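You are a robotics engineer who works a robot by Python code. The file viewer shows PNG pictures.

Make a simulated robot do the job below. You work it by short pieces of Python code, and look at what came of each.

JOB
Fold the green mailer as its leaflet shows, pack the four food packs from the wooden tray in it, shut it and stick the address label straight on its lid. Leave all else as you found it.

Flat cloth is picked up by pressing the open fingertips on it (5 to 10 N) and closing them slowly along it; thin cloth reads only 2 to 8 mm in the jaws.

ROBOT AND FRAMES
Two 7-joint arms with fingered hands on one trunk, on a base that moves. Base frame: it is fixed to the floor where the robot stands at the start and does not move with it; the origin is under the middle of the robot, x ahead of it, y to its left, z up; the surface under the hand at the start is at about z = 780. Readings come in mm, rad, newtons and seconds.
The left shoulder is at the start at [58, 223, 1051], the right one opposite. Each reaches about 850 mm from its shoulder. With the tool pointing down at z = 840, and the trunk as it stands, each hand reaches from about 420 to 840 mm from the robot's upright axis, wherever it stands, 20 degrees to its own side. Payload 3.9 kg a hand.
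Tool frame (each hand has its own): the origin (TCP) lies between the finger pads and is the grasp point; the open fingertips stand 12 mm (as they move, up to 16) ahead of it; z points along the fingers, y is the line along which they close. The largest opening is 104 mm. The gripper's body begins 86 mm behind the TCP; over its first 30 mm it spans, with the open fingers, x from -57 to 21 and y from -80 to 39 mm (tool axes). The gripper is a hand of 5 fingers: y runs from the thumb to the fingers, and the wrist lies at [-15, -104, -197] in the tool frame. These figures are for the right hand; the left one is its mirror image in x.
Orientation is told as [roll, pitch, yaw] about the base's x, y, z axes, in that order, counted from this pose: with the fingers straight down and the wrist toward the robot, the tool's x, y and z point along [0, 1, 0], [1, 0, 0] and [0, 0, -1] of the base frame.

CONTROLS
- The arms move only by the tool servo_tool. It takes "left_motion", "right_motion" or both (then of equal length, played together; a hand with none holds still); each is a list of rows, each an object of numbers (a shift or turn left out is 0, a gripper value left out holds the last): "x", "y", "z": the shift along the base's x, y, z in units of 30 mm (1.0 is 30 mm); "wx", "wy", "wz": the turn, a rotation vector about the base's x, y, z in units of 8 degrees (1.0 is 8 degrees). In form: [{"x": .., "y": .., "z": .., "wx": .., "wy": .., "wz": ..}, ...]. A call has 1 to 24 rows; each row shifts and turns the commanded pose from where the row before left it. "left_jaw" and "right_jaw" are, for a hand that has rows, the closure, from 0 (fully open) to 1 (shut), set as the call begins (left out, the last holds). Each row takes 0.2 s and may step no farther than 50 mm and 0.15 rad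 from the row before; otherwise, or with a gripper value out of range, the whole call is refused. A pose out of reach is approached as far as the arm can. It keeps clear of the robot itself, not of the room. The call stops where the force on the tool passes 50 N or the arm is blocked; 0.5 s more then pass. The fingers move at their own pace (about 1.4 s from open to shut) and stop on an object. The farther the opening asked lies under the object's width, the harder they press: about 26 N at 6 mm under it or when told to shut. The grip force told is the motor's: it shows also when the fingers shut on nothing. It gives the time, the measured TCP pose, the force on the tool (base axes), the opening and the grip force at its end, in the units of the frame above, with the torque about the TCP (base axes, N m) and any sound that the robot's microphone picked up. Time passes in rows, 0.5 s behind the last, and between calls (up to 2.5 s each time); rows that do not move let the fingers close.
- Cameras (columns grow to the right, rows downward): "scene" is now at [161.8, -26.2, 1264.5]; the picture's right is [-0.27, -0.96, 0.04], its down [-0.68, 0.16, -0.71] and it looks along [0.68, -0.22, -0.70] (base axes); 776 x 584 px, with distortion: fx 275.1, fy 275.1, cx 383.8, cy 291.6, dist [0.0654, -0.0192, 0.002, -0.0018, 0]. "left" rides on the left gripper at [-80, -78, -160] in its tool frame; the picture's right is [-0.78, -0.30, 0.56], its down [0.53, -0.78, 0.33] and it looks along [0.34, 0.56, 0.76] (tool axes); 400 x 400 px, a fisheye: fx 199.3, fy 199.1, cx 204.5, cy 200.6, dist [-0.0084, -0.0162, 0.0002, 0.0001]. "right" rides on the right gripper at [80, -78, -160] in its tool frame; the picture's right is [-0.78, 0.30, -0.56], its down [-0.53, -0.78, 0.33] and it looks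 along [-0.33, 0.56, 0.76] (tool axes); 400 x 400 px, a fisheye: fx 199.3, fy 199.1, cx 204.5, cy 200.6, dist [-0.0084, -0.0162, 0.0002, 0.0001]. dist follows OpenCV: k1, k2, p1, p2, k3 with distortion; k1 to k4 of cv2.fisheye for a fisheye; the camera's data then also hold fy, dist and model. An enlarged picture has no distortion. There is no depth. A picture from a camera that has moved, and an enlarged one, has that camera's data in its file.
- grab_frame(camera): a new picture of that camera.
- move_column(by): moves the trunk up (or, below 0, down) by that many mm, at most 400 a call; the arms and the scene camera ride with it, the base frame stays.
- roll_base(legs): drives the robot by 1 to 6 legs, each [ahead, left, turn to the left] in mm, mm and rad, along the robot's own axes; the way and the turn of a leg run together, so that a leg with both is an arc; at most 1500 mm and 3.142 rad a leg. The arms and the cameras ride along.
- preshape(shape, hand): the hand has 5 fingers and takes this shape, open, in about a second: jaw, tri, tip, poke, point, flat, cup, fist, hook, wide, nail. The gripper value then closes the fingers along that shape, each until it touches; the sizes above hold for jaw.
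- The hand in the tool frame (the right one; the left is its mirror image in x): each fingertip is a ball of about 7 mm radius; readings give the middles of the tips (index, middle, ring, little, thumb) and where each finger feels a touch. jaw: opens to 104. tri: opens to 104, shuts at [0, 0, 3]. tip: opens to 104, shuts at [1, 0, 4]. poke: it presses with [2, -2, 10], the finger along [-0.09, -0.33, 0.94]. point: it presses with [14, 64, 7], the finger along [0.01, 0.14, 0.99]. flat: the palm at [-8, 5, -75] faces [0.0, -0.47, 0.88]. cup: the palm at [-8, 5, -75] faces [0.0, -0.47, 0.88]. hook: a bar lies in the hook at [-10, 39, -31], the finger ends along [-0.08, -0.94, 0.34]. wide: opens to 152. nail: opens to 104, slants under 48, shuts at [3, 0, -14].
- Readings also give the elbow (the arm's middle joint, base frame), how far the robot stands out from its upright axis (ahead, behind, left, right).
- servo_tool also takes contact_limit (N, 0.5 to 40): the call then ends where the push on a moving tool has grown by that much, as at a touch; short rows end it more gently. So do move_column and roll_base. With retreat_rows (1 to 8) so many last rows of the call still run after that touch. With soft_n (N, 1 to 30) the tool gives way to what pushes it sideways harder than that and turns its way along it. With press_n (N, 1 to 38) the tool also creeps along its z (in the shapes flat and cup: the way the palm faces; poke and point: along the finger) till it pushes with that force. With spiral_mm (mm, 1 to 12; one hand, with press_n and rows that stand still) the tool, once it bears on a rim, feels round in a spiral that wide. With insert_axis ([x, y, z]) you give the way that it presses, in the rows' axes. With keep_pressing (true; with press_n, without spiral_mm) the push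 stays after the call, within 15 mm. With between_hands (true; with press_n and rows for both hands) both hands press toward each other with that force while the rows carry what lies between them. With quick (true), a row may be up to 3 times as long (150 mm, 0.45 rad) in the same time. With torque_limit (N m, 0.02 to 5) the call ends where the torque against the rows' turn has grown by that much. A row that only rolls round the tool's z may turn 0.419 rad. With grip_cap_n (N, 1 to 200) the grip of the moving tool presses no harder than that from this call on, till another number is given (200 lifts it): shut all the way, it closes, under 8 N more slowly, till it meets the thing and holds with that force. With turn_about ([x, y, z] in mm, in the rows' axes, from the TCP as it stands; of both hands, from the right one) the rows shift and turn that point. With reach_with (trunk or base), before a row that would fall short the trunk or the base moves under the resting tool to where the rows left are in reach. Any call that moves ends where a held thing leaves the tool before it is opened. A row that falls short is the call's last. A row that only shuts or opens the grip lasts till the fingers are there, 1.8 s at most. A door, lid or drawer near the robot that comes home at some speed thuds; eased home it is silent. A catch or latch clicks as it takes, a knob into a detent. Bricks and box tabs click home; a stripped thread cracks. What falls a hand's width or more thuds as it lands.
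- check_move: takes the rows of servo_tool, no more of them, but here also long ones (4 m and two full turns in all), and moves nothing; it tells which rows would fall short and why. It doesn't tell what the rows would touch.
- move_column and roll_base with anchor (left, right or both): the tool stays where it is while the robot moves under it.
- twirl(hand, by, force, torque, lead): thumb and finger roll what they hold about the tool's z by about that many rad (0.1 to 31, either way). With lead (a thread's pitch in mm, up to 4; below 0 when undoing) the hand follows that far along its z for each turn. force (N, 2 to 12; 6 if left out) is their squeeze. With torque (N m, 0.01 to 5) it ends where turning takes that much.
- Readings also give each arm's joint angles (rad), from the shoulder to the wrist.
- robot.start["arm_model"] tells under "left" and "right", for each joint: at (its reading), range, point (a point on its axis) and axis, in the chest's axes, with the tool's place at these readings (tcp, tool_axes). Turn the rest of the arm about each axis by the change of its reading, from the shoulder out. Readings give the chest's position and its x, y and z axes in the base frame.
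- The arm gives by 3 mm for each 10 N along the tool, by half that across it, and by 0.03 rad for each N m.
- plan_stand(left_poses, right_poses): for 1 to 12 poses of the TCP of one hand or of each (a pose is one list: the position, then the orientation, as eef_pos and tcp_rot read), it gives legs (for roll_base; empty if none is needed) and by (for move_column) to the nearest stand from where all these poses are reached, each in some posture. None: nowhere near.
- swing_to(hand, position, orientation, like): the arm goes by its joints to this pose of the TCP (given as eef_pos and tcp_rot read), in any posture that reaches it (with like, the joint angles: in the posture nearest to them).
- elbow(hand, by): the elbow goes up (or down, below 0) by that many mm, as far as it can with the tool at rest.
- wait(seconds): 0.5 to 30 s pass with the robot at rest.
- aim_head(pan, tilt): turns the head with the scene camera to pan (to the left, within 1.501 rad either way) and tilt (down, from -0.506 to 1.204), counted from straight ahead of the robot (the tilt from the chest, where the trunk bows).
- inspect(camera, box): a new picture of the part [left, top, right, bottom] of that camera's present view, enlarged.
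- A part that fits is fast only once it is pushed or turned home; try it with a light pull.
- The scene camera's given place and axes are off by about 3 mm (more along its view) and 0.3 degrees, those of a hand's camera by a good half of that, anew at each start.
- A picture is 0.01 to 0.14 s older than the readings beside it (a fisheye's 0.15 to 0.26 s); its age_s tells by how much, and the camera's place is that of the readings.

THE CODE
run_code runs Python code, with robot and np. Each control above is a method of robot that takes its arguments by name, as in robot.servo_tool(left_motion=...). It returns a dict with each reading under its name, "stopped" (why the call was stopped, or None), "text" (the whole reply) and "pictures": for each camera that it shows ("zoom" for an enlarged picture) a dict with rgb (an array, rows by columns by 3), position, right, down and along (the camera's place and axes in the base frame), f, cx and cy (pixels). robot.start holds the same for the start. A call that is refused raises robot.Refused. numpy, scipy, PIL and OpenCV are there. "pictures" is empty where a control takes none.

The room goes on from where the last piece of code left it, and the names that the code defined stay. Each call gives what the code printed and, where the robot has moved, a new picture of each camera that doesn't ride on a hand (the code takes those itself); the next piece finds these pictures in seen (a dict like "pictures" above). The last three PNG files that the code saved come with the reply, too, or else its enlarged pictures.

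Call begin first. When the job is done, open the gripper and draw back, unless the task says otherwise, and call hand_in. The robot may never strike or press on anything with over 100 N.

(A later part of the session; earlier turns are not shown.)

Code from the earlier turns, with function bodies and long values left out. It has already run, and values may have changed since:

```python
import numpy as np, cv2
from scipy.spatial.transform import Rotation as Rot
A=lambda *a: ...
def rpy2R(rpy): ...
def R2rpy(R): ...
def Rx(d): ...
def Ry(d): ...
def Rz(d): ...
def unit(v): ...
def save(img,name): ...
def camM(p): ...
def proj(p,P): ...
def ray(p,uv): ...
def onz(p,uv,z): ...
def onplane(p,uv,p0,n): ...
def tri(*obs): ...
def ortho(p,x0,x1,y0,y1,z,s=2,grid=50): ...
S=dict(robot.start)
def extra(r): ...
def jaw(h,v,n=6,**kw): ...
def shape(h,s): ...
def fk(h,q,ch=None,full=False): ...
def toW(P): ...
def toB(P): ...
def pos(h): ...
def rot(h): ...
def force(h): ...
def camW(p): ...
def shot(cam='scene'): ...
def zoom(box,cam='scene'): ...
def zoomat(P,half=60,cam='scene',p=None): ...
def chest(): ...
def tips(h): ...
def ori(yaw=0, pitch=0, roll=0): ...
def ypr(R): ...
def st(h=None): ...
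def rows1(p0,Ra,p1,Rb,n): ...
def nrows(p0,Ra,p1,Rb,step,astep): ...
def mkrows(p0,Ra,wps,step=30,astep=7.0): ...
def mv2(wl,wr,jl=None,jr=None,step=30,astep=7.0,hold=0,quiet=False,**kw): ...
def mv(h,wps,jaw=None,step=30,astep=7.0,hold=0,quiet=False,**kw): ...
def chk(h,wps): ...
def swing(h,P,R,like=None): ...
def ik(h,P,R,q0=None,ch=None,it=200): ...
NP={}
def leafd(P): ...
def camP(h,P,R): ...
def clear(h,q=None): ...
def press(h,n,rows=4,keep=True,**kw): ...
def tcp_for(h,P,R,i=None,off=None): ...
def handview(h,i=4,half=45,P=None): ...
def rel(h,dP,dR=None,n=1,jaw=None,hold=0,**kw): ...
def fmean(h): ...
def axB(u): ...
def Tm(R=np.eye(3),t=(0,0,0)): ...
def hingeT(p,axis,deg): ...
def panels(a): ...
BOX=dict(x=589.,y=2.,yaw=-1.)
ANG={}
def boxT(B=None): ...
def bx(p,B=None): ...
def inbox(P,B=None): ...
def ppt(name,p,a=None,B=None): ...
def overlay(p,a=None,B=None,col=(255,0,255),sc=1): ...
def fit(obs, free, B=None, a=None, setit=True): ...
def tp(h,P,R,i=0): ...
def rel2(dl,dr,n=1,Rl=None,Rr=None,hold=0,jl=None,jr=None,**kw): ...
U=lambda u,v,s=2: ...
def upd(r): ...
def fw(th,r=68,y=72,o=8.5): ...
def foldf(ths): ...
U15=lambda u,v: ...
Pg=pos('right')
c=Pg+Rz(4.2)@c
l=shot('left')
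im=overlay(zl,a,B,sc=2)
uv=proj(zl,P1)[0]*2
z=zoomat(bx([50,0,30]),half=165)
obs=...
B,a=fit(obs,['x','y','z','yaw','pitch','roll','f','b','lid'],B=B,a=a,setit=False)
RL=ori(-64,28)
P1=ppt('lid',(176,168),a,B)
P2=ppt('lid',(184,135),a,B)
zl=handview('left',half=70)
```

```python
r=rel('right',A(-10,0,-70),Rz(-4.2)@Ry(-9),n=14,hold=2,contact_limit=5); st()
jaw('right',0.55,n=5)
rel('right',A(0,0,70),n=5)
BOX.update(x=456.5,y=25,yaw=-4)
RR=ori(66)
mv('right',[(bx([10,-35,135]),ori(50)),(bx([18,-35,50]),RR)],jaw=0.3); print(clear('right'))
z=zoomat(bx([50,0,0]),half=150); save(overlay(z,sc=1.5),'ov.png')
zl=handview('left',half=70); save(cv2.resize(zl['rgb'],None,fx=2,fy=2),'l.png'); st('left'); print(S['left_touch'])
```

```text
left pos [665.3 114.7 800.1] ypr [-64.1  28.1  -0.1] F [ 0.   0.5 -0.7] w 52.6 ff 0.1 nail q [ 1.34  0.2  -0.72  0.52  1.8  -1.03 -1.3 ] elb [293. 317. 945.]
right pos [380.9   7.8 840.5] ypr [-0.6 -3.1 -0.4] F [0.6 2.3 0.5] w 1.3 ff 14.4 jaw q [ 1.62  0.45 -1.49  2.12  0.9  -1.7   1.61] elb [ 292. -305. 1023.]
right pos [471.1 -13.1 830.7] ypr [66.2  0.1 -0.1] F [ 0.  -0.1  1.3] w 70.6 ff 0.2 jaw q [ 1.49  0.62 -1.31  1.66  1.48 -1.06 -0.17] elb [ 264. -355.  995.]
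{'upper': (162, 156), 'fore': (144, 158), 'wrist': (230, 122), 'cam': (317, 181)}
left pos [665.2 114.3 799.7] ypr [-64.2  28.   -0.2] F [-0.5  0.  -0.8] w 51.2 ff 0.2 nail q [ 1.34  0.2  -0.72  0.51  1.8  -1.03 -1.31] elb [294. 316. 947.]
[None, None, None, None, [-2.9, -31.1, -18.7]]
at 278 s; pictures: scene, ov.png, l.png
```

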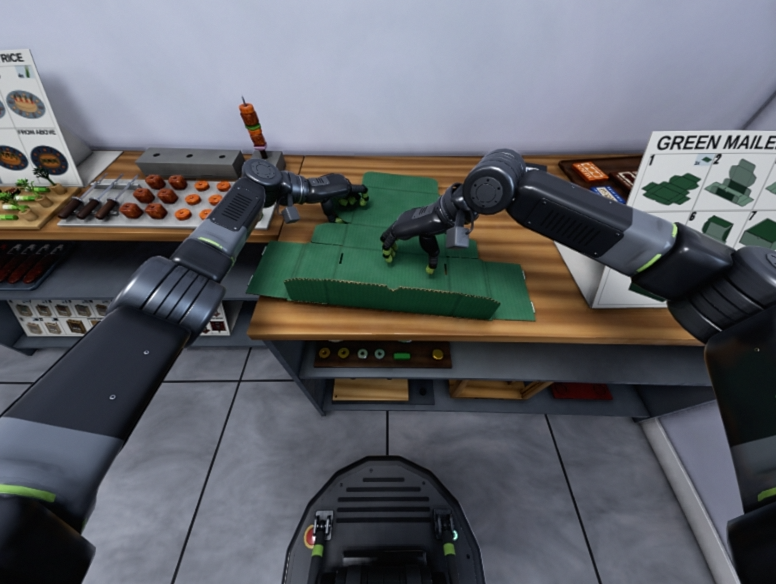

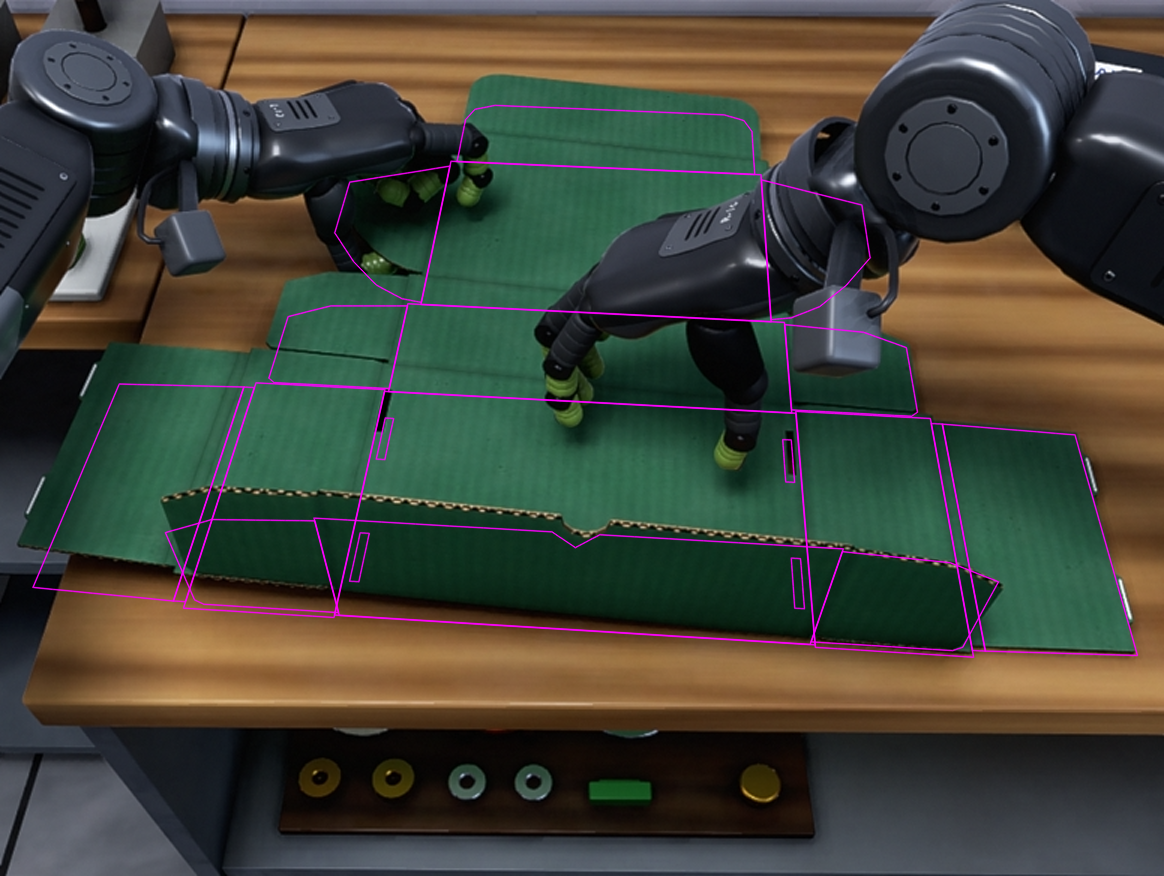

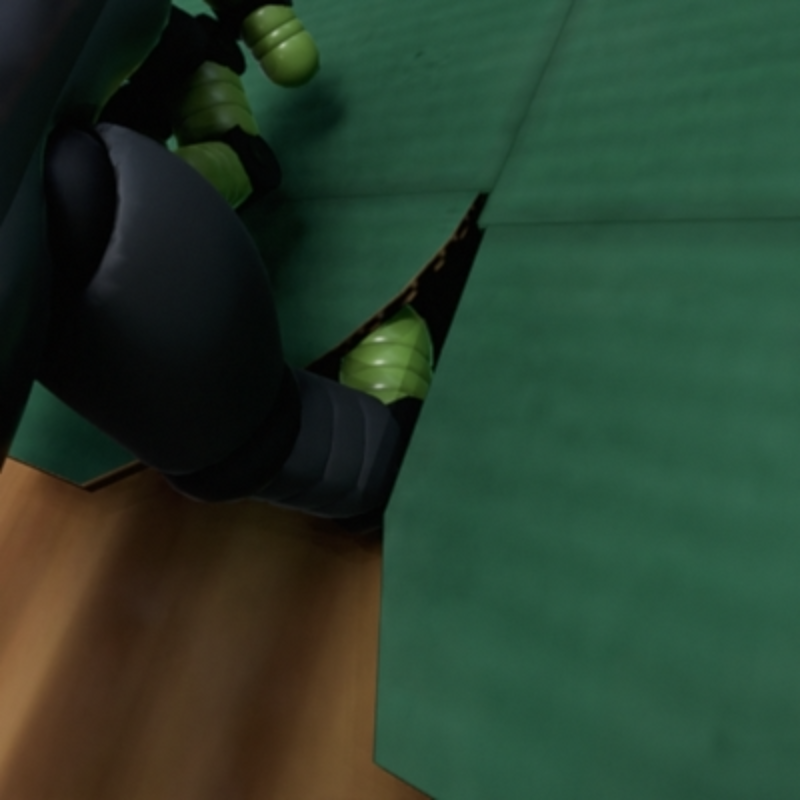

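```python
rel('left',A(4,-3,0),n=2)
rel('right',A(0,0,-40),n=14,contact_limit=6); press('right',24); st('left'); print(S['left_touch'],S['right_touch'])
z=zoomat(bx([50,0,0]),half=150); save(overlay(z,sc=1.5),'ov.png')
zl=handview('left',half=70); save(cv2.resize(zl['rgb'],None,fx=2,fy=2),'l.png')
```

```text
right pos [473.7  -9.8 794.2] ypr [66.1  0.5 -0.5] F [-0.8 -2.6 24.5] w 71.4 ff 0.1 jaw q [ 1.41  0.61 -1.33  1.63  1.43 -1.   -0.21] elb [ 255. -356.  980.]
left pos [667.4 110.8 798.6] ypr [-64.   28.1  -0.1] F [ 0.4 -0.2 -2.5] w 50.7 ff 0.1 nail q [ 1.36  0.17 -0.71  0.43  1.81 -1.04 -1.36] elb [298. 304. 953.]
[None, None, None, None, [-3.0, -30.9, -18.3]] [[10.0, 46.9, 10.3], [-7.7, 41.2, 11.3], None, None, [3.7, -52.1, 9.7]]
at 284 s; pictures: scene, ov.png, l.png
```

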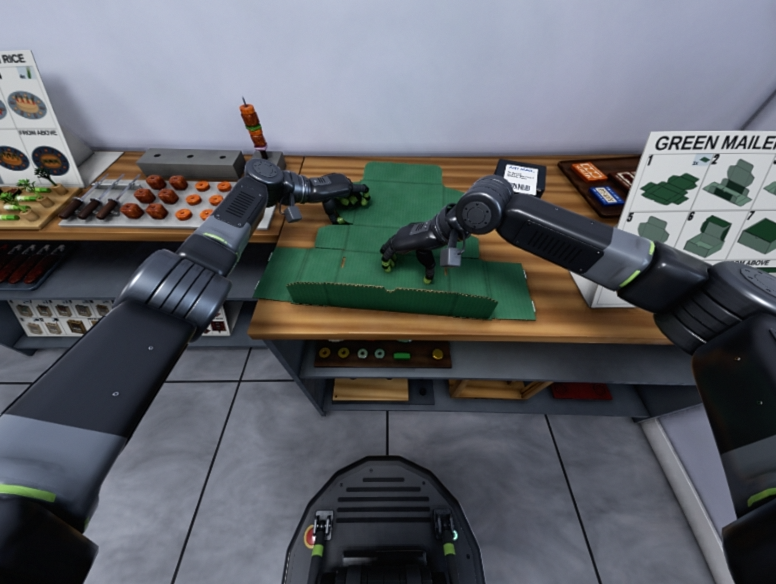

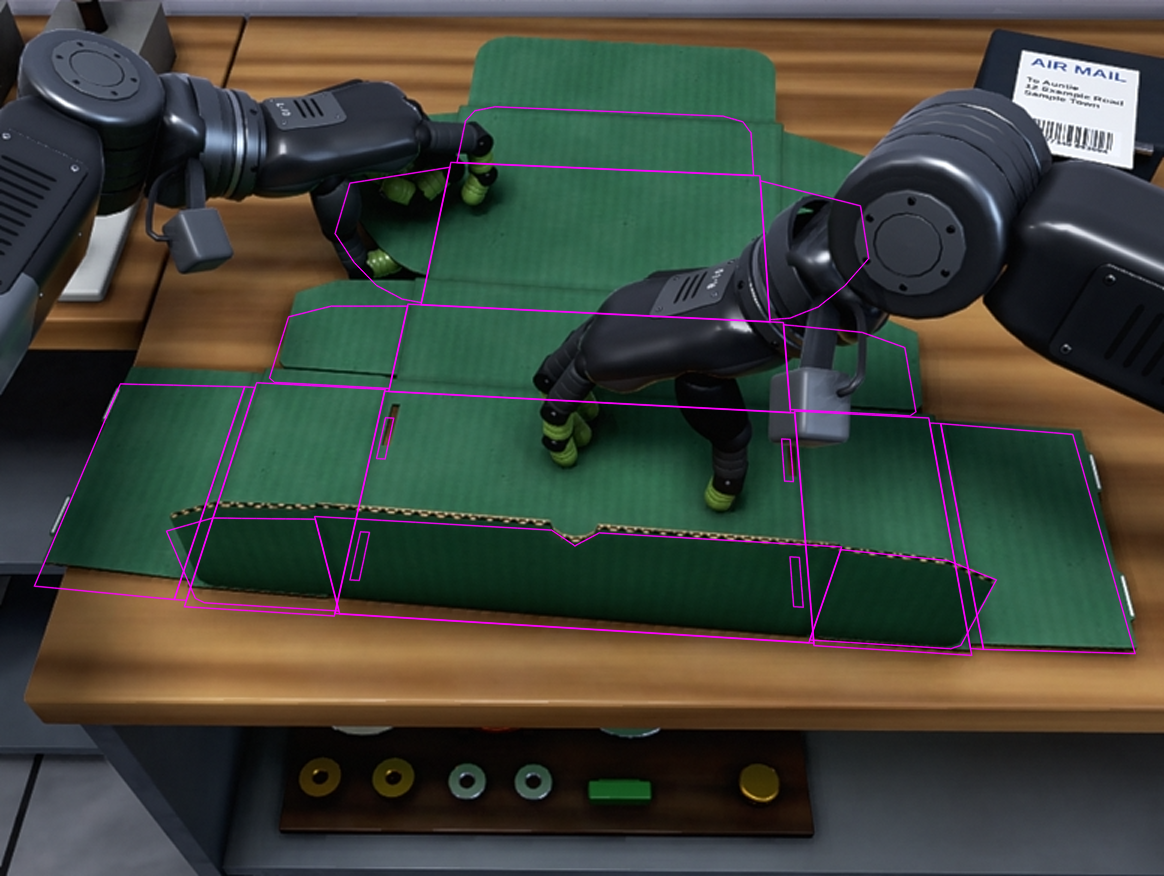

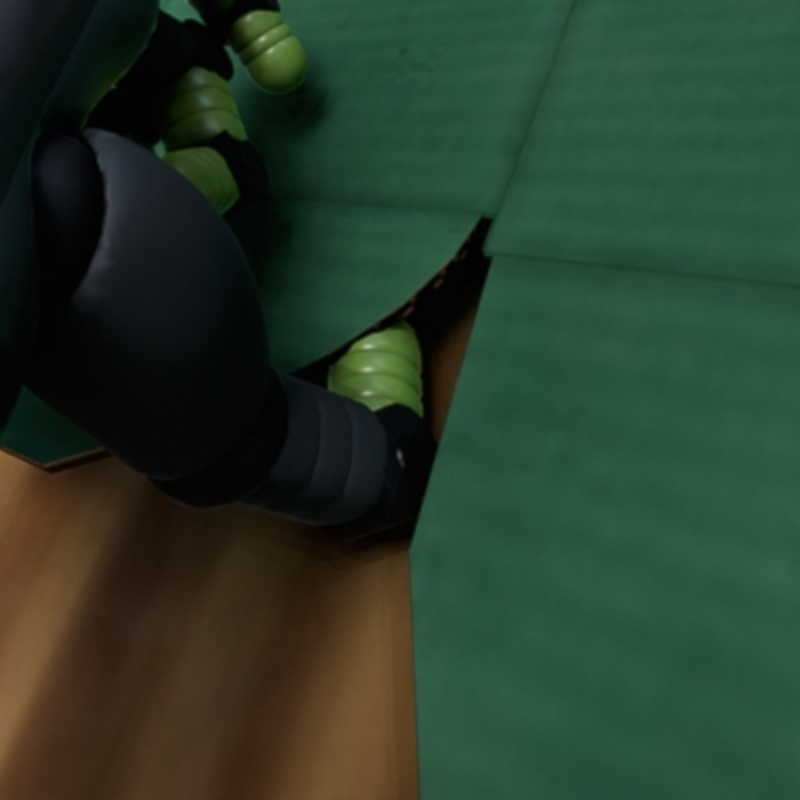

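```python
obs=[(z,'iL',(-74.5,286.5),U15(47,563)),(z,'iL',(74.5,286.5),U15(131,368)),(z,'sR',(-81.5,-203.5),U15(968,649)),(z,'iR',(-74.5,-286.5),U15(1134,648)),(z,'iR',(74.5,-286.5),U15(1081,431)),
(z,'f',(-158.5,-121.5),U15(839,545)),(z,'b',(158.5,121.5),U15(409,282)),(z,'lid',(313,-113),U15(781,124)),(z,'lid',(313,113),U15(459,106)),
(zl,'ebL',(153,171),U(411,548)),(zl,'lid',(158.5,113),U(493,218)),(zl,'dL',(226,182.5),U(50,466))]
fit(obs,['x','y','yaw','f','b','lid'],a=dict(f=93,b=12))
def inpanel(name,P,a=None,B=None):
    T=panels(ANG if a is None else a)[name][0]; return (np.linalg.inv(boxT(B)@T)@np.r_[P,1])[:3]
print([inpanel('lid',t).round(1) for t in tips('left')])
```

```text
{'x': np.float64(463.9), 'y': np.float64(22.3), 'yaw': np.float64(-5.4), 'f': np.float64(90.3), 'b': np.float64(8.9), 'lid': np.float64(4.5)} res [-1.8 -0.1  1.7 -0.9  1.7  1.   0.5  2.9 -1.4  1.8  1.5 -0.1  5.4 -1.6  2.4 -5.1  0.8 -5.1 -2.8 -0.5 -0.5 -3.   5.1  9. ]
[array([213.6,  87. ,  18.4]), array([198.9, 133.3,  36.2]), array([209.9, 147.5,  39.5]), array([218.6, 157.8,  42.5]), array([173.7, 137.2,  -3.3])]
at 284 s; pictures: none, as the robot has not moved
```

```python
def bdir(v): return boxT()[:3,:3]@np.array(v,float)
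def about(h,p0,axis,deg,frac=1.0,off=None):
    # move point 'off' of the tool about an axis; the tool turns by frac of it
    Rr=Rot.from_rotvec(unit(axis)*np.radians(deg)).as_matrix(); Rf=Rot.from_rotvec(unit(axis)*np.radians(deg*frac)).as_matrix()
    off=A(0,0,0) if off is None else np.array(off,float)
    C=pos(h)+rot(h)@off; Cn=p0+Rr@(C-p0); Rn=Rf@rot(h)
    return Cn-Rn@off,Rn
rel('left',bdir([7,-5,2]),n=4,hold=2); st('left'); print(S['left_touch'],inpanel('lid',tips('left')[4]))
ax=bdir([0,-1,0]); p0=bx([80,0,0]); ang=12
for k in range(5):
    P,R=about('left',p0,ax,5); P2,R2=about('left',p0,ax,10)
    mv('left',[(P,R),(P2,R2)],step=5,hold=3,quiet=True); ang+=10
    print(ang,inbox(tips('left')[4]),fmean('left'),S['left_touch'],np.round(S['left_joint angles'],2))
    if S['left_touch'] is None: break
z=zoomat(bx([50,0,60]),half=170); save(overlay(z,dict(ANG,b=ang-3,lid=0),sc=1.5),'ov.png')
zl=handview('left',half=90); save(cv2.resize(zl['rgb'],None,fx=2,fy=2),'l.png')
```

```text
left pos [674.1 106.6 801.9] ypr [-64.1  28.1   0. ] F [-1.   2.2 -3.1] w 51.5 ff 0.1 nail q [ 1.42  0.13 -0.75  0.31  1.87 -1.05 -1.41] elb [307. 293. 969.]
[None, None, None, None, [-3.8, -32.3, -17.8]] [180.88 134.12  -3.32]
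22 [174.74 133.21  32.91] [ 0.9   1.58 -3.34] [None, None, None, None, [-3.4, -30.6, -16.4]] [ 1.26  0.27 -0.73  0.74  1.83 -0.9  -1.34]
32 [168.57 133.39  48.95] [ 0.94  0.4  -3.19] [None, None, None, None, [-3.0, -31.1, -17.2]] [ 1.16  0.34 -0.68  0.96  1.82 -0.8  -1.41]
42 [158.57 133.96  62.88] [ 2.42  0.87 -2.45] [None, None, None, None, [-4.2, -30.7, -16.9]] [ 1.06  0.38 -0.62  1.13  1.83 -0.74 -1.53]
52 [146.73 132.72  76.54] [ 2.71  0.48 -1.7 ] [None, None, None, None, [-4.1, -30.9, -16.8]] [ 0.96  0.4  -0.55  1.26  1.88 -0.67 -1.71]
62 [132.36 134.09  87.54] [ 2.36  0.68 -1.84] [None, None, None, None, [-4.4, -30.9, -17.9]] [ 0.85  0.37 -0.44  1.36  1.93 -0.67 -1.93]
at 296 s; pictures: scene, ov.png, l.png
```

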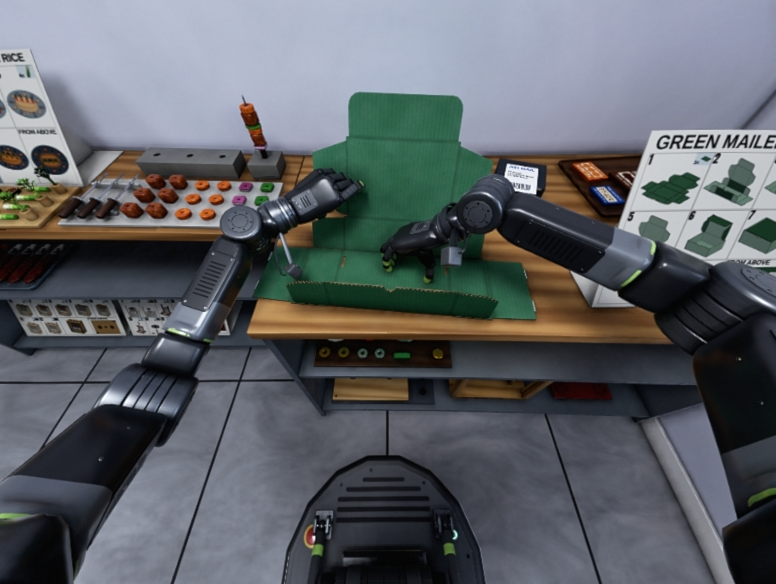

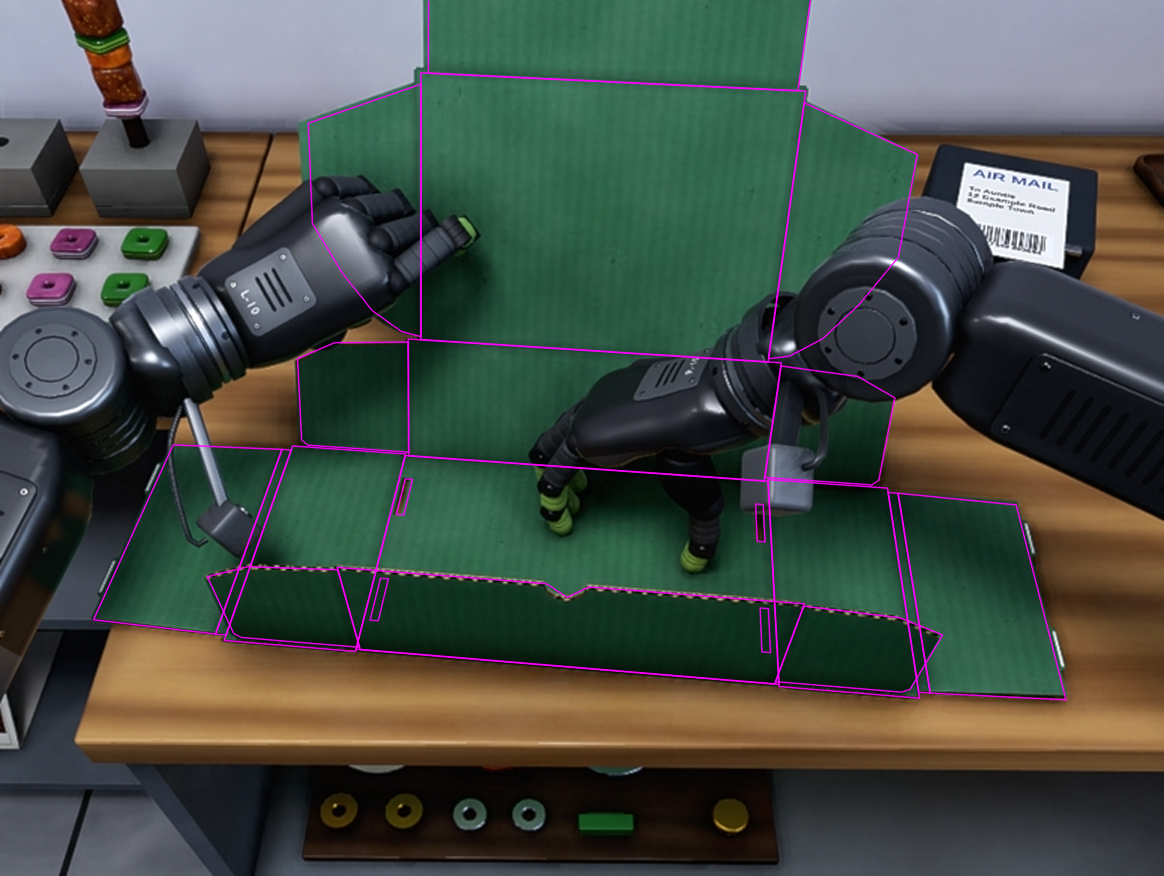

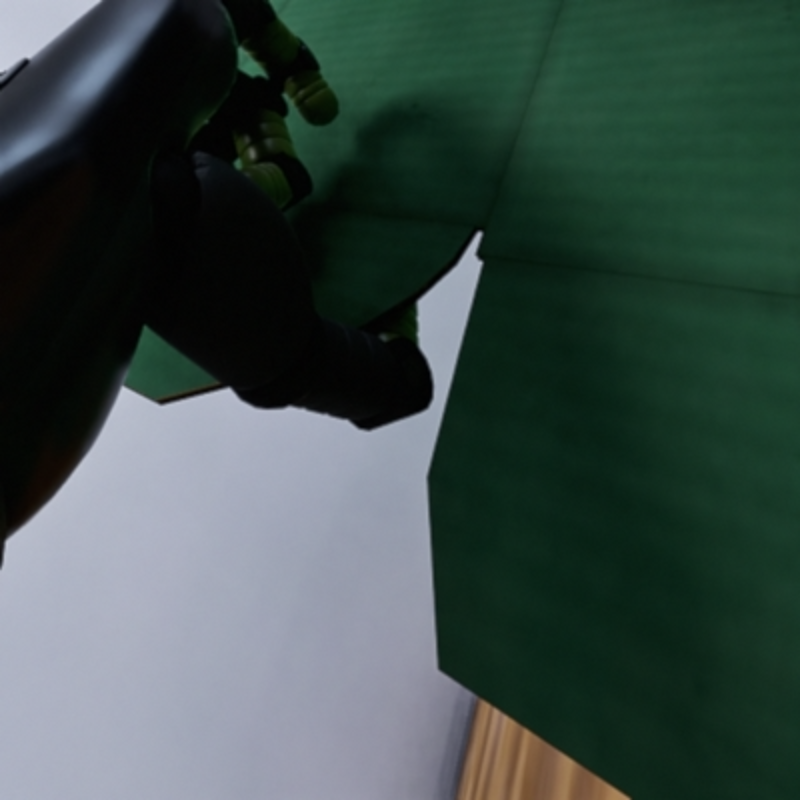

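```python
# left-hand tool frame; right = mirror in x
MCP=[A(-3,26,-75),A(12,28,-78),A(27,22,-78),A(41,12,-80)]
LEN=[(45,25,17),(46,29,17),(44,27,17),(36,22,16)]
def chain(m,L,t,c=0.7):
    d=t-m; d2=A(d[1],d[2]); r=np.linalg.norm(d2)
    best=None
    for a2 in np.radians(np.arange(0,115,1.)):
        v=A(L[0],0)+L[1]*A(np.cos(a2),np.sin(a2))+L[2]*A(np.cos(a2*(1+c)),np.sin(a2*(1+c)))
        e=abs(np.linalg.norm(v)-r)
        if best is None or e<best[0]: best=(e,a2,v)
    _,a2,v=best; a1=np.arctan2(d2[1],d2[0])-np.arctan2(v[1],v[0])
    p1=A(m[1],m[2])+L[0]*A(np.cos(a1),np.sin(a1)); p2=p1+L[1]*A(np.cos(a1+a2),np.sin(a1+a2))
    return [m,A(m[0]+d[0]*0.5,*p1),A(m[0]+d[0]*0.8,*p2),t]
def handcaps(h,shp=None,ft=None):
    shp=shp or S[h+'_shape']; m=A(1,1,1) if h=='left' else A(-1,1,1)
    ft=np.array(S[h+'_fingertips'] if ft is None else ft,float)
    ft=ft*m; C=[]
    for i,n in enumerate(['index','middle','ring','little']):
        c=chain(MCP[i],LEN[i],ft[i],1.2 if (shp=='nail' and i==0) else 0.7)
        C+=[(n+'P',c[0],c[1],8.5),(n+'M',c[1],c[2],7.7),(n+'D',c[2],c[3],7)]
    t=ft[4]; cmc=A(0,-38,-100)
    if shp=='nail': ip=t+A(0,-24.5,-7) if t[1]>-36 else t+A(0,-18,-18); mp=A(0,-46,-53)
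    elif shp=='poke': ip=A(-8,-17,-20); mp=A(-3,-42,-52)
    elif shp=='point': ip=A(-14,7,-27); mp=A(-6,-24,-55)
    elif shp=='fist': ip=A(-16,-5,-22); mp=A(-6,-30,-54)
    elif shp in('flat','cup','hook'): mp=cmc+(t-cmc)*0.42+A(-8,0,3); ip=cmc+(t-cmc)*0.77+A(-6,0,0)
    else:
        s=np.clip((-t[1]-5)/54,0,1.5); mp=A(0,-38-12*s,-53); ip=t+A(0,-13*(1-min(s,1)),-23-3*min(s,1))
    C+=[('thumbC',cmc,mp,13),('thumbP',mp,ip,9),('thumbD',ip,t,7.3)]
    for x0,x1,y1 in((5,3,20),(17,20,20),(27,38,8)): C.append(('palm',A(x0,-52,-133),A(x1,y1,-83),16))
    C+=[('flange',A(15,-104,-197),A(15,-66,-146),31),('wrist',A(15,-104,-197),A(15,-104,-197),52),('cam',A(-84,-85,-169),A(-84,-85,-169),22),('bracket',A(-10,-85,-175),A(-84,-85,-175),9)]
    return [(n,a*m,b*m,r) for n,a,b,r in C]
def handpts(h,P=None,R=None,shp=None,ft=None,q=None):
    P=pos(h) if P is None else P; R=rot(h) if R is None else R; N=[];X=[];Rr=[]
    caps=[(n,P+R@a,P+R@b,r) for n,a,b,r in handcaps(h,shp,ft)]
    if q is not None:
        pts=fk(h,q,None,True)[2]; caps+=[('fore',pts[3],pts[5],48),('upper',pts[1],pts[3],55)]
    for n,a,b,r in caps:
        k=max(1,int(np.linalg.norm(b-a)/max(5,r*0.6))+1)
        for t in np.linspace(0,1,k+1): N.append(n); X.append(a+(b-a)*t); Rr.append(r)
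    return np.array(N),np.array(X),np.array(Rr)
from matplotlib.path import Path as MPath
def polyd(X,poly):
    poly=np.array(poly,float); q=X[:,:2]; d=np.full(len(X),1e9)
    for i in range(len(poly)):
        a=poly[i]; e=poly[(i+1)%len(poly)]-a; t=np.clip((q-a)@e/(e@e),0,1); d=np.minimum(d,np.linalg.norm(q-a-t[:,None]*e,axis=1))
    d[MPath(poly).contains_points(q)]=0
    return np.hypot(d,X[:,2])
def gaps(hp,a=None,B=None,lim=12,other=None,show=True):
    N,X,Rr=hp; out={}
    def add(name,d):
        for n in set(N[d<lim]): out[(n,name)]=round(float(d[N==n].min()),1)
    for name,(T,poly) in panels(ANG if a is None else a).items():
        if name.startswith('slot'): continue
        Ti=np.linalg.inv(boxT(B)@T); add(name,polyd(X@Ti[:3,:3].T+Ti[:3,3],poly)-Rr-1.2)
    ont=(X[:,0]>332-Rr)&((X[:,1]<302+Rr)|(X[:,0]>600-Rr))
    add('table',np.where(ont,X[:,2]-Rr-780,1e3)+0.0); add('leaf',np.array([leafd(x) for x in X])-Rr-10)
    if other is not None: add('other',(np.linalg.norm(X[:,None]-other[1][None],axis=2)-other[2][None]).min(1)-Rr-10)
    s=', '.join(f'{n}-{p}:{v}' for (n,p),v in sorted(out.items(),key=lambda kv:kv[1])[:10])
    return s if show else out
def drawhand(im,p,hp,sc=1,col=(0,255,255)):
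    N,X,Rr=hp; uv=(proj(p,X)+0.5)*sc-0.5; dep=np.linalg.norm(X-p['position'],axis=1)
    for u,r,d in zip(uv,Rr,dep): cv2.circle(im,(int(u[0]),int(u[1])),max(1,int(r/d*p['f']*sc)),col,1)
    return im
ANG.update(b=59,lid=0)
im=cv2.resize(z['rgb'],None,fx=2,fy=2,interpolation=cv2.INTER_CUBIC)
for h in('left','right'): drawhand(im,z,handpts(h),2); print(h,gaps(handpts(h),lim=30))
save(im,'ov.png')
```

```text
Traceback (most recent call last):
  File "code46", line 43, in <module>
    from matplotlib.path import Path as MPath
ModuleNotFoundError: No module named 'matplotlib'
at 296 s; pictures: none, as the robot has not moved
```

```python
def polyd(X,poly):
    poly=np.array(poly,float); q=X[:,:2]; d=np.full(len(X),1e9); ins=np.zeros(len(X),bool)
    for i in range(len(poly)):
        a=poly[i]; b_=poly[(i+1)%len(poly)]; e=b_-a; t=np.clip((q-a)@e/(e@e),0,1); d=np.minimum(d,np.linalg.norm(q-a-t[:,None]*e,axis=1))
        if e[1]!=0: ins^=((a[1]>q[:,1])!=(b_[1]>q[:,1]))&(q[:,0]<a[0]+(q[:,1]-a[1])*e[0]/e[1])
    d[ins]=0
    return np.hypot(d,X[:,2])
def gaps(hp,a=None,B=None,lim=12,other=None,show=True):
    N,X,Rr=hp; out={}
    def add(name,d):
        for n in set(N[d<lim]): out[(str(n),name)]=round(float(d[N==n].min()),1)
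    for name,(T,poly) in panels(ANG if a is None else a).items():
        if name.startswith('slot'): continue
        Ti=np.linalg.inv(boxT(B)@T); add(name,polyd(X@Ti[:3,:3].T+Ti[:3,3],poly)-Rr-1.2)
    ont=(X[:,0]>332-Rr)&((X[:,1]<302+Rr)|(X[:,0]>600-Rr))
    add('table',np.where(ont,X[:,2]-Rr-780,1e3)+0.0); add('leaf',np.array([leafd(x) for x in X])-Rr-10)
    if other is not None: add('other',(np.linalg.norm(X[:,None]-other[1][None],axis=2)-other[2][None]).min(1)-Rr-10)
    s=', '.join(f'{n}-{p}:{v}' for (n,p),v in sorted(out.items(),key=lambda kv:kv[1])[:9])
    return s if show else out
def drawhand(im,p,hp,sc=1,col=(0,255,255)):
    N,X,Rr=hp; uv=(proj(p,X)+0.5)*sc-0.5; dep=np.linalg.norm(X-p['position'],axis=1)
    for u,r,d in zip(uv,Rr,dep): cv2.circle(im,(int(u[0]),int(u[1])),max(1,int(r/d*p['f']*sc)),col,1)
    return im
ANG.update(b=59,lid=0)
im=cv2.resize(z['rgb'],None,fx=2,fy=2,interpolation=cv2.INTER_CUBIC)
for h in('left','right'): drawhand(im,z,handpts(h),2); print(h,gaps(handpts(h),lim=30))
save(im,'ov.png')
zz,Pp,Rp=NP[0.53]; ftn=[[-0.6,31.7,-13.3],[9.1,-4.5,-47.6],[25.1,-7.0,-55.5],[37.2,-8.2,-62.1],[0.1,-32.1,-13.7]]
save(drawhand(zz['rgb'].copy(),zz,handpts('left',Pp,Rp,'nail',ftn)),'n.png')
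```

```text
left thumbD-dL:-8.3, thumbP-dL:2.2, thumbP-ebL:4.3, thumbD-ebL:6.0, thumbD-lid:12.6, cam-efL:17.2, indexD-lid:17.5, thumbD-b:18.1, thumbC-dL:20.2
right indexD-floor:2.1, thumbD-floor:2.7, middleD-floor:3.5, indexD-table:4.8, thumbD-table:5.4, middleD-table:6.2, ringD-floor:6.3, ringD-table:9.0, indexM-floor:16.9
at 296 s; pictures: ov.png, n.png
```

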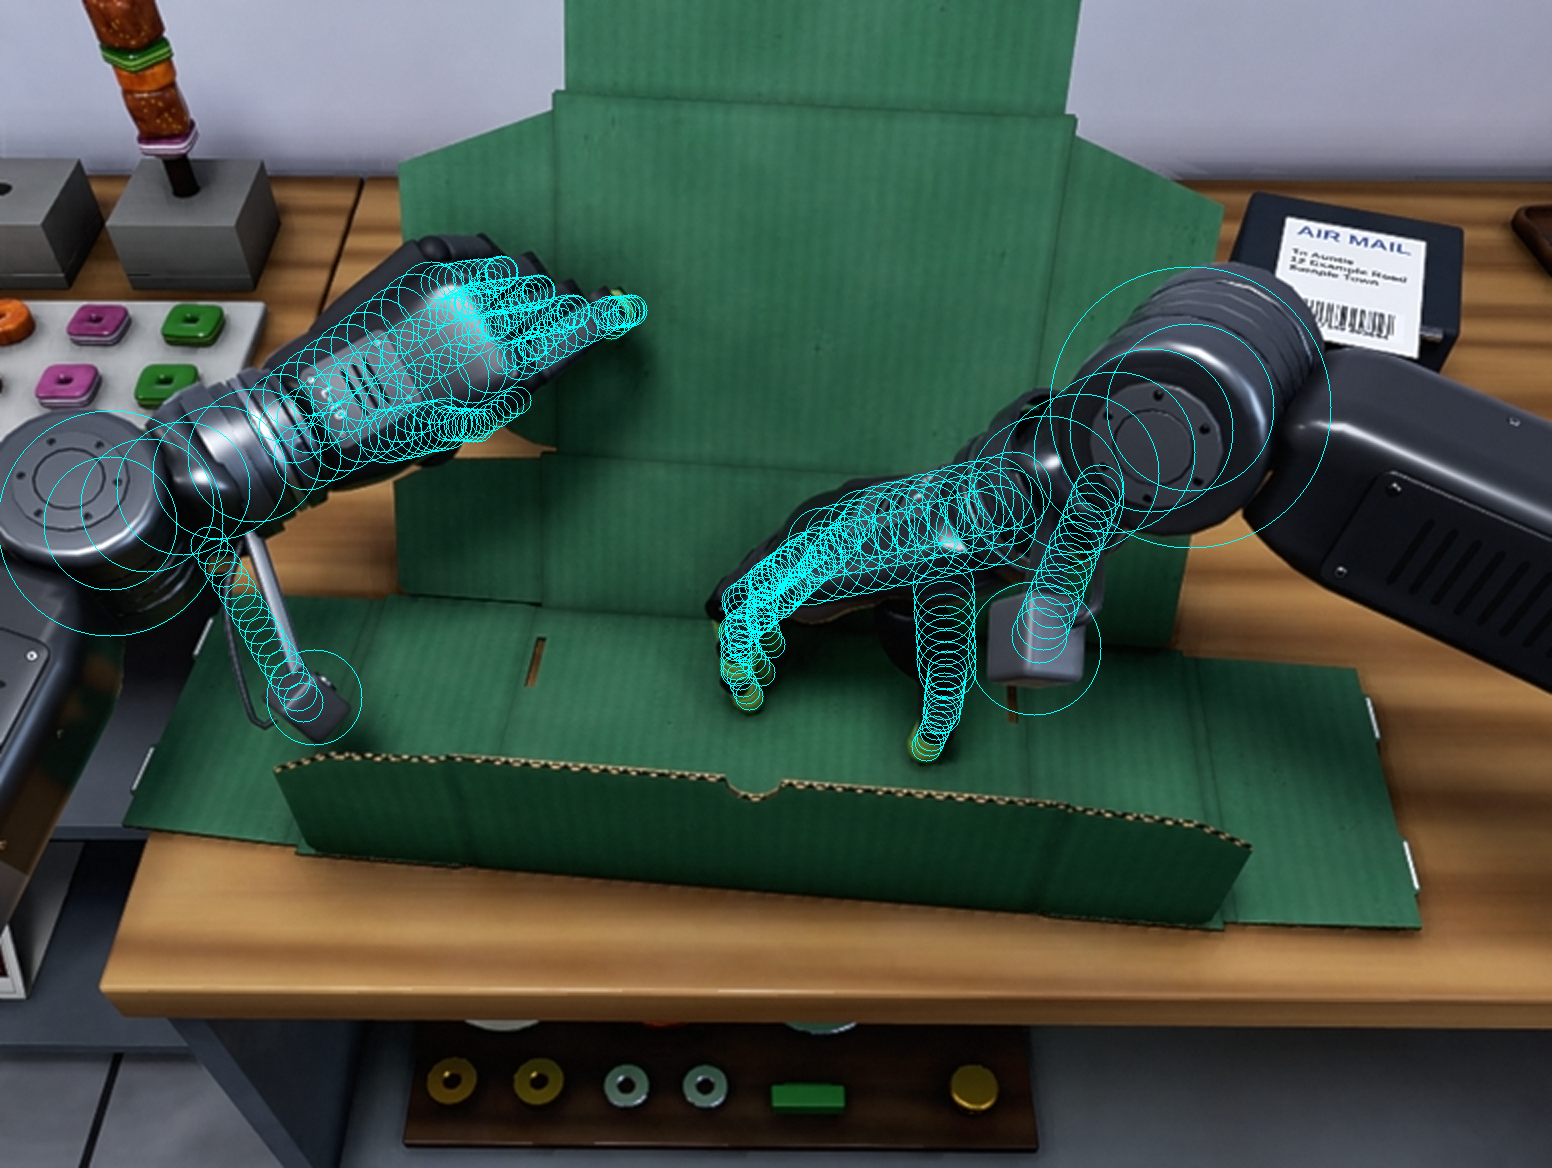

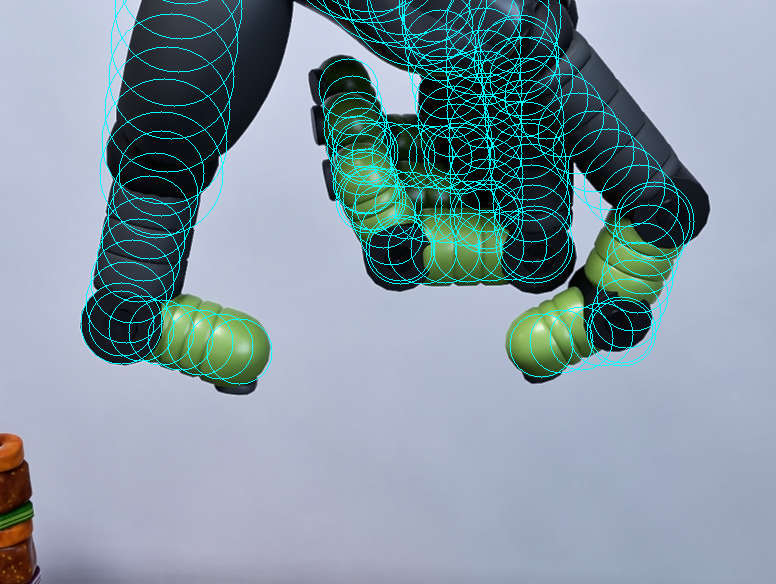

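```python
_hc=handcaps
def handcaps(h,shp=None,ft=None):
    m=A(1,1,1) if h=='left' else A(-1,1,1); C=[]
    for n,a,b,r in _hc(h,shp,ft):
        if n=='thumbC': C.append((n,a+A(0,3,0),a+(b-a)*0.6+A(0,4,0),15)); C.append((n,a,b,10.5))
        else: C.append((n,a,b,r))
    C.append(('palm',A(32,-45,-125)*m,A(46,2,-86)*m,14))
    return C
from scipy.optimize import minimize
ANG['dL']=8
tl=inpanel('lid',tips('left')[4]); print(tl)
Nn,X0,Rr0=handpts('left',A(0,0,0),np.eye(3)); t4=np.array(S['left_fingertips'][4])
RH=handpts('right')
def evalh(th,R):
    a=dict(ANG,b=th); P=ppt('lid',tl,a)-R@t4
    return P,gaps((Nn,P+X0@R.T,Rr0),a,lim=25,show=False,other=RH)
Rc=rot('left'); res=[]
for th in [70,80,90,100]:
    def cost(v):
        R=Rot.from_rotvec(v,degrees=True).as_matrix()@Rc; g=evalh(th,R)[1]; c=0
        for (n,p),d in g.items():
            if n=='thumbD': continue
            want=4 if n=='thumbP' else (20 if n in('cam','bracket','wrist','flange') else 10)
            c+=max(0,want-d)**2
        return c+0.004*np.sum(np.square(v))
    s=minimize(cost,[0,0,0],method='Nelder-Mead',options=dict(initial_simplex=np.vstack([np.zeros(3),np.eye(3)*12]),maxfev=120))
    Rc=Rot.from_rotvec(s.x,degrees=True).as_matrix()@Rc; P,g=evalh(th,Rc); res.append((th,P,Rc))
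    q,e1,e2,pts=ik('left',P,Rc)
    print(th,s.x.round(1),round(s.fun,1),sorted(g.items(),key=lambda kv:kv[1])[:8],q.round(2),round(e1,1),pts[3].round(),pts[5].round())
```

```text
[182.   134.09   0.21]
70 [ -8.5  -4.  -12.1] 1.2 [(('thumbD', 'dL'), -5.8), (('thumbP', 'dL'), 3.5), (('thumbP', 'ebL'), 4.0), (('thumbD', 'ebL'), 5.9), (('littleM', 'dL'), 12.4), (('thumbD', 'lid'), 12.6), (('ringM', 'dL'), 12.6), (('littleD', 'dL'), 13.1)] [ 0.85  0.31 -0.3   1.21  2.17 -1.   -2.16] 0.0 [202. 360. 825.] [498. 320. 879.]
80 [ 6.3 -7.  -3.8] 2.6 [(('thumbD', 'dL'), -5.8), (('thumbP', 'dL'), 2.6), (('thumbP', 'ebL'), 6.3), (('thumbD', 'ebL'), 8.0), (('littleM', 'dL'), 9.5), (('littleD', 'dL'), 10.2), (('ringM', 'dL'), 10.4), (('ringD', 'dL'), 11.1)] [ 0.85  0.35 -0.33  1.26  2.15 -1.08 -2.23] 0.0 [200. 373. 828.] [492. 327. 893.]
90 [ 8.3 -8.4  3.3] 14.1 [(('thumbD', 'dL'), -5.8), (('thumbP', 'dL'), 0.4), (('thumbP', 'ebL'), 8.7), (('littleM', 'dL'), 9.5), (('thumbC', 'dL'), 9.9), (('ringM', 'dL'), 10.0), (('littleD', 'dL'), 10.2), (('thumbD', 'ebL'), 10.4)] [ 0.78  0.42 -0.36  1.45  2.04 -0.99 -2.27] 0.0 [180. 393. 821.] [462. 321. 907.]
100 [10.  -9.   3.4] 50.3 [(('thumbD', 'dL'), -5.8), (('thumbP', 'dL'), -2.8), (('thumbC', 'dL'), 8.9), (('littleM', 'dL'), 9.3), (('ringM', 'dL'), 9.6), (('littleD', 'dL'), 10.0), (('ringD', 'dL'), 10.3), (('thumbD', 'lid'), 12.6)] [ 0.73  0.5  -0.42  1.62  1.89 -0.88 -2.31] 0.0 [162. 416. 821.] [429. 312. 919.]
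at 296 s; pictures: none, as the robot has not moved
```

```python
for th in (80,85,90,95): print(th,[(k,v) for k,v in gaps(RH,dict(ANG,b=th),lim=15,show=False).items() if k[1] not in('floor','table')])
for th,P,R in res[:2]:
    mv('left',[(P,R)],step=4,astep=3,hold=3,quiet=True)
    print(th,inbox(tips('left')[4]),fmean('left'),S['left_touch'],np.round(S['left_joint angles'],2),toW(S['left_elbow']).round(),clear('left'))
z=zoomat(bx([50,0,100]),half=190); save(overlay(z,dict(ANG,b=80),sc=1.5),'ov.png')
zl=handview('left',half=90); save(cv2.resize(zl['rgb'],None,fx=2,fy=2),'l.png')
```

```text
80 [(('littleM', 'b'), 14.9), (('littleD', 'b'), 10.6)]
85 [(('littleM', 'b'), 11.5), (('littleD', 'b'), 8.3)]
90 [(('littleP', 'b'), 10.7), (('littleM', 'b'), 7.8), (('littleD', 'b'), 5.9), (('littleP', 'lid'), 13.4), (('palm', 'lid'), 9.7)]
95 [(('littleP', 'b'), 5.2), (('littleM', 'b'), 4.0), (('ringP', 'b'), 12.7), (('palm', 'b'), 13.0), (('ringM', 'b'), 13.5), (('littleD', 'b'), 3.3), (('littleP', 'lid'), 6.7), (('palm', 'lid'), 0.9), (('littleM', 'lid'), 12.2)]
70 [114.99 133.61  95.38] [ 2.57 -0.59 -0.97] [None, None, None, None, [-4.6, -30.7, -16.8]] [ 0.84  0.31 -0.3   1.22  2.16 -1.   -2.15] [201. 357. 823.] {'upper': (702, -16), 'fore': (636, -14), 'wrist': (542, 59), 'cam': (581, 19)}
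80 [ 99.03 133.38  99.41] [ 1.65 -0.5  -0.59] [None, None, None, None, [-5.0, -30.1, -16.7]] [ 0.84  0.36 -0.33  1.27  2.15 -1.07 -2.23] [199. 373. 830.] {'upper': (715, -12), 'fore': (644, -10), 'wrist': (547, 71), 'cam': (599, 18)}
at 300 s; pictures: scene, ov.png, l.png
```

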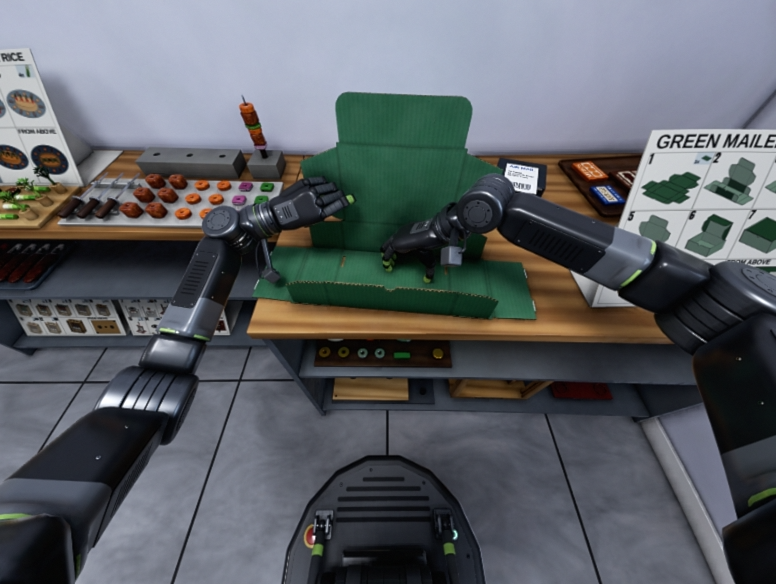

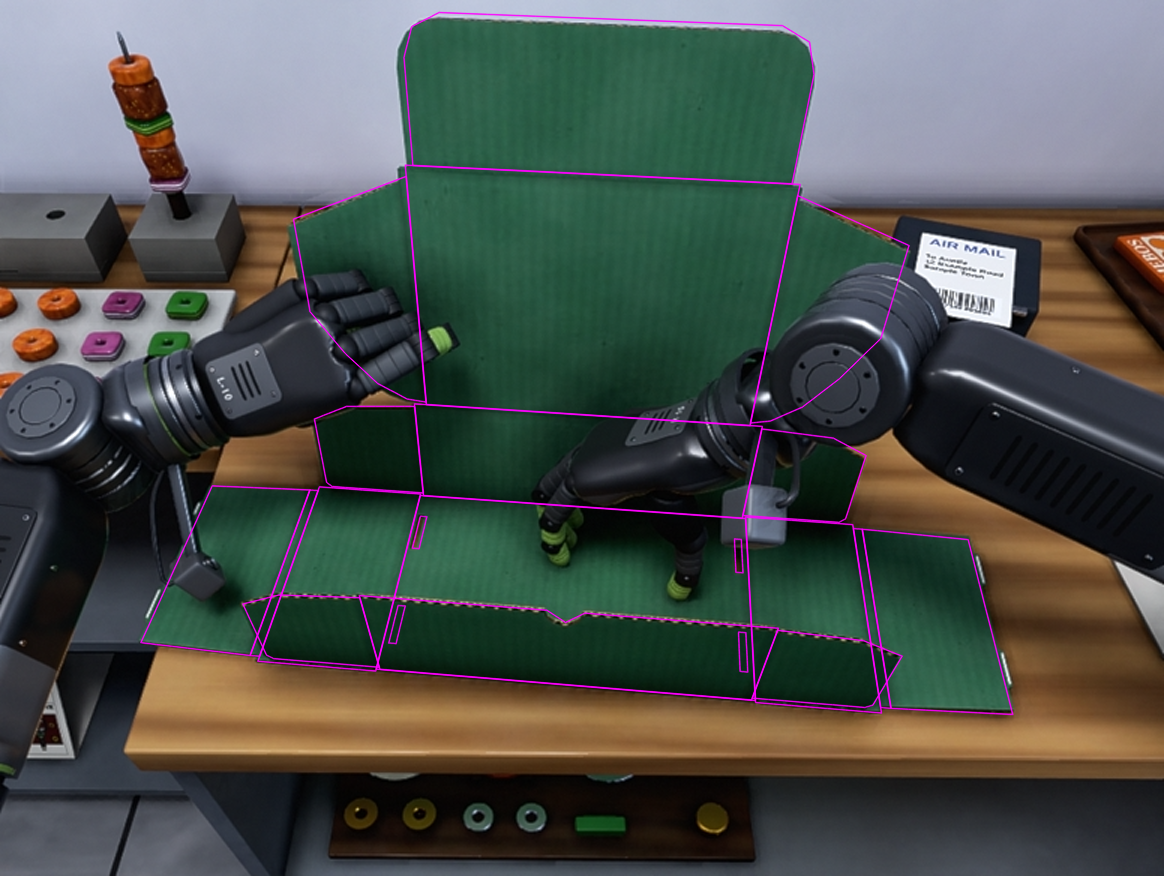

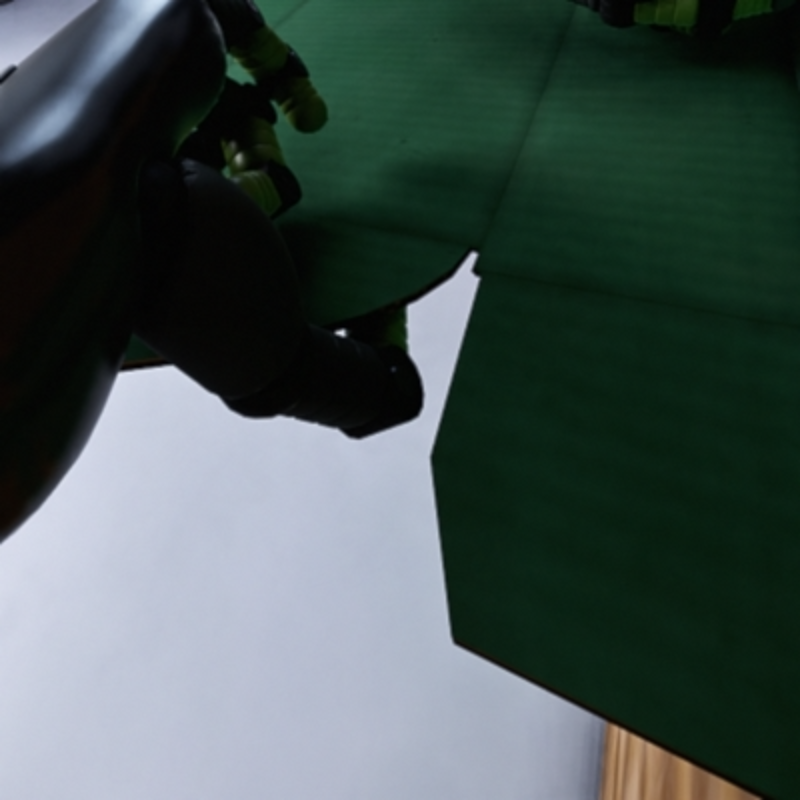

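```python
ftL=tl.copy()
def stepb(th,R,tl_=None):
    P=ppt('lid',tl if tl_ is None else tl_,dict(ANG,b=th))-R@t4
    mv('left',[(P,R)],step=4,astep=3,hold=3,quiet=True)
    print(th,inbox(tips('left')[4]),fmean('left'),S['left_touch'],np.round(S['left_joint angles'],2))
stepb(89,res[2][2]); stepb(80,res[1][2]); stepb(70,res[0][2])
Rq=res[0][2]
for th in (62,55,48,42):
    Rq=Rot.from_rotvec(bdir([0,1,0])*6,degrees=True).as_matrix()@Rq; stepb(th,Rq)
    if S['left_touch'] is None: break
z=zoomat(bx([50,0,100]),half=190); save(overlay(z,dict(ANG,b=55,dL=0),sc=1.5),'ov.png')
zl=handview('left',half=90); save(cv2.resize(zl['rgb'],None,fx=2,fy=2),'l.png')
```

```text
89 [ 81.76 133.53 100.64] [ 2.42  1.14 -1.31] [None, None, None, None, [-5.7, -30.6, -17.3]] [ 0.78  0.41 -0.35  1.44  2.04 -1.   -2.28]
80 [ 95.01 134.56 101.02] [ 0.95 -0.61 -0.67] [None, None, None, None, [-4.8, -29.8, -16.8]] [ 0.84  0.36 -0.32  1.28  2.14 -1.08 -2.22]
70 [118.08 134.77  96.19] [ 0.83 -0.08 -0.37] [None, None, None, None, [-5.1, -30.0, -18.0]] [ 0.85  0.3  -0.29  1.2   2.17 -1.02 -2.16]
62 [128.62 133.69  87.43] [ 0.82  0.05 -0.11] [None, None, None, None, [-4.9, -31.1, -17.2]] [ 0.9   0.32 -0.35  1.14  2.17 -0.98 -2.07]
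55 [141.12 134.72  85.28] [ 0.04  0.23 -0.56] None [ 0.96  0.32 -0.39  1.09  2.13 -0.96 -1.96]
at 310 s; pictures: scene, ov.png, l.png
```

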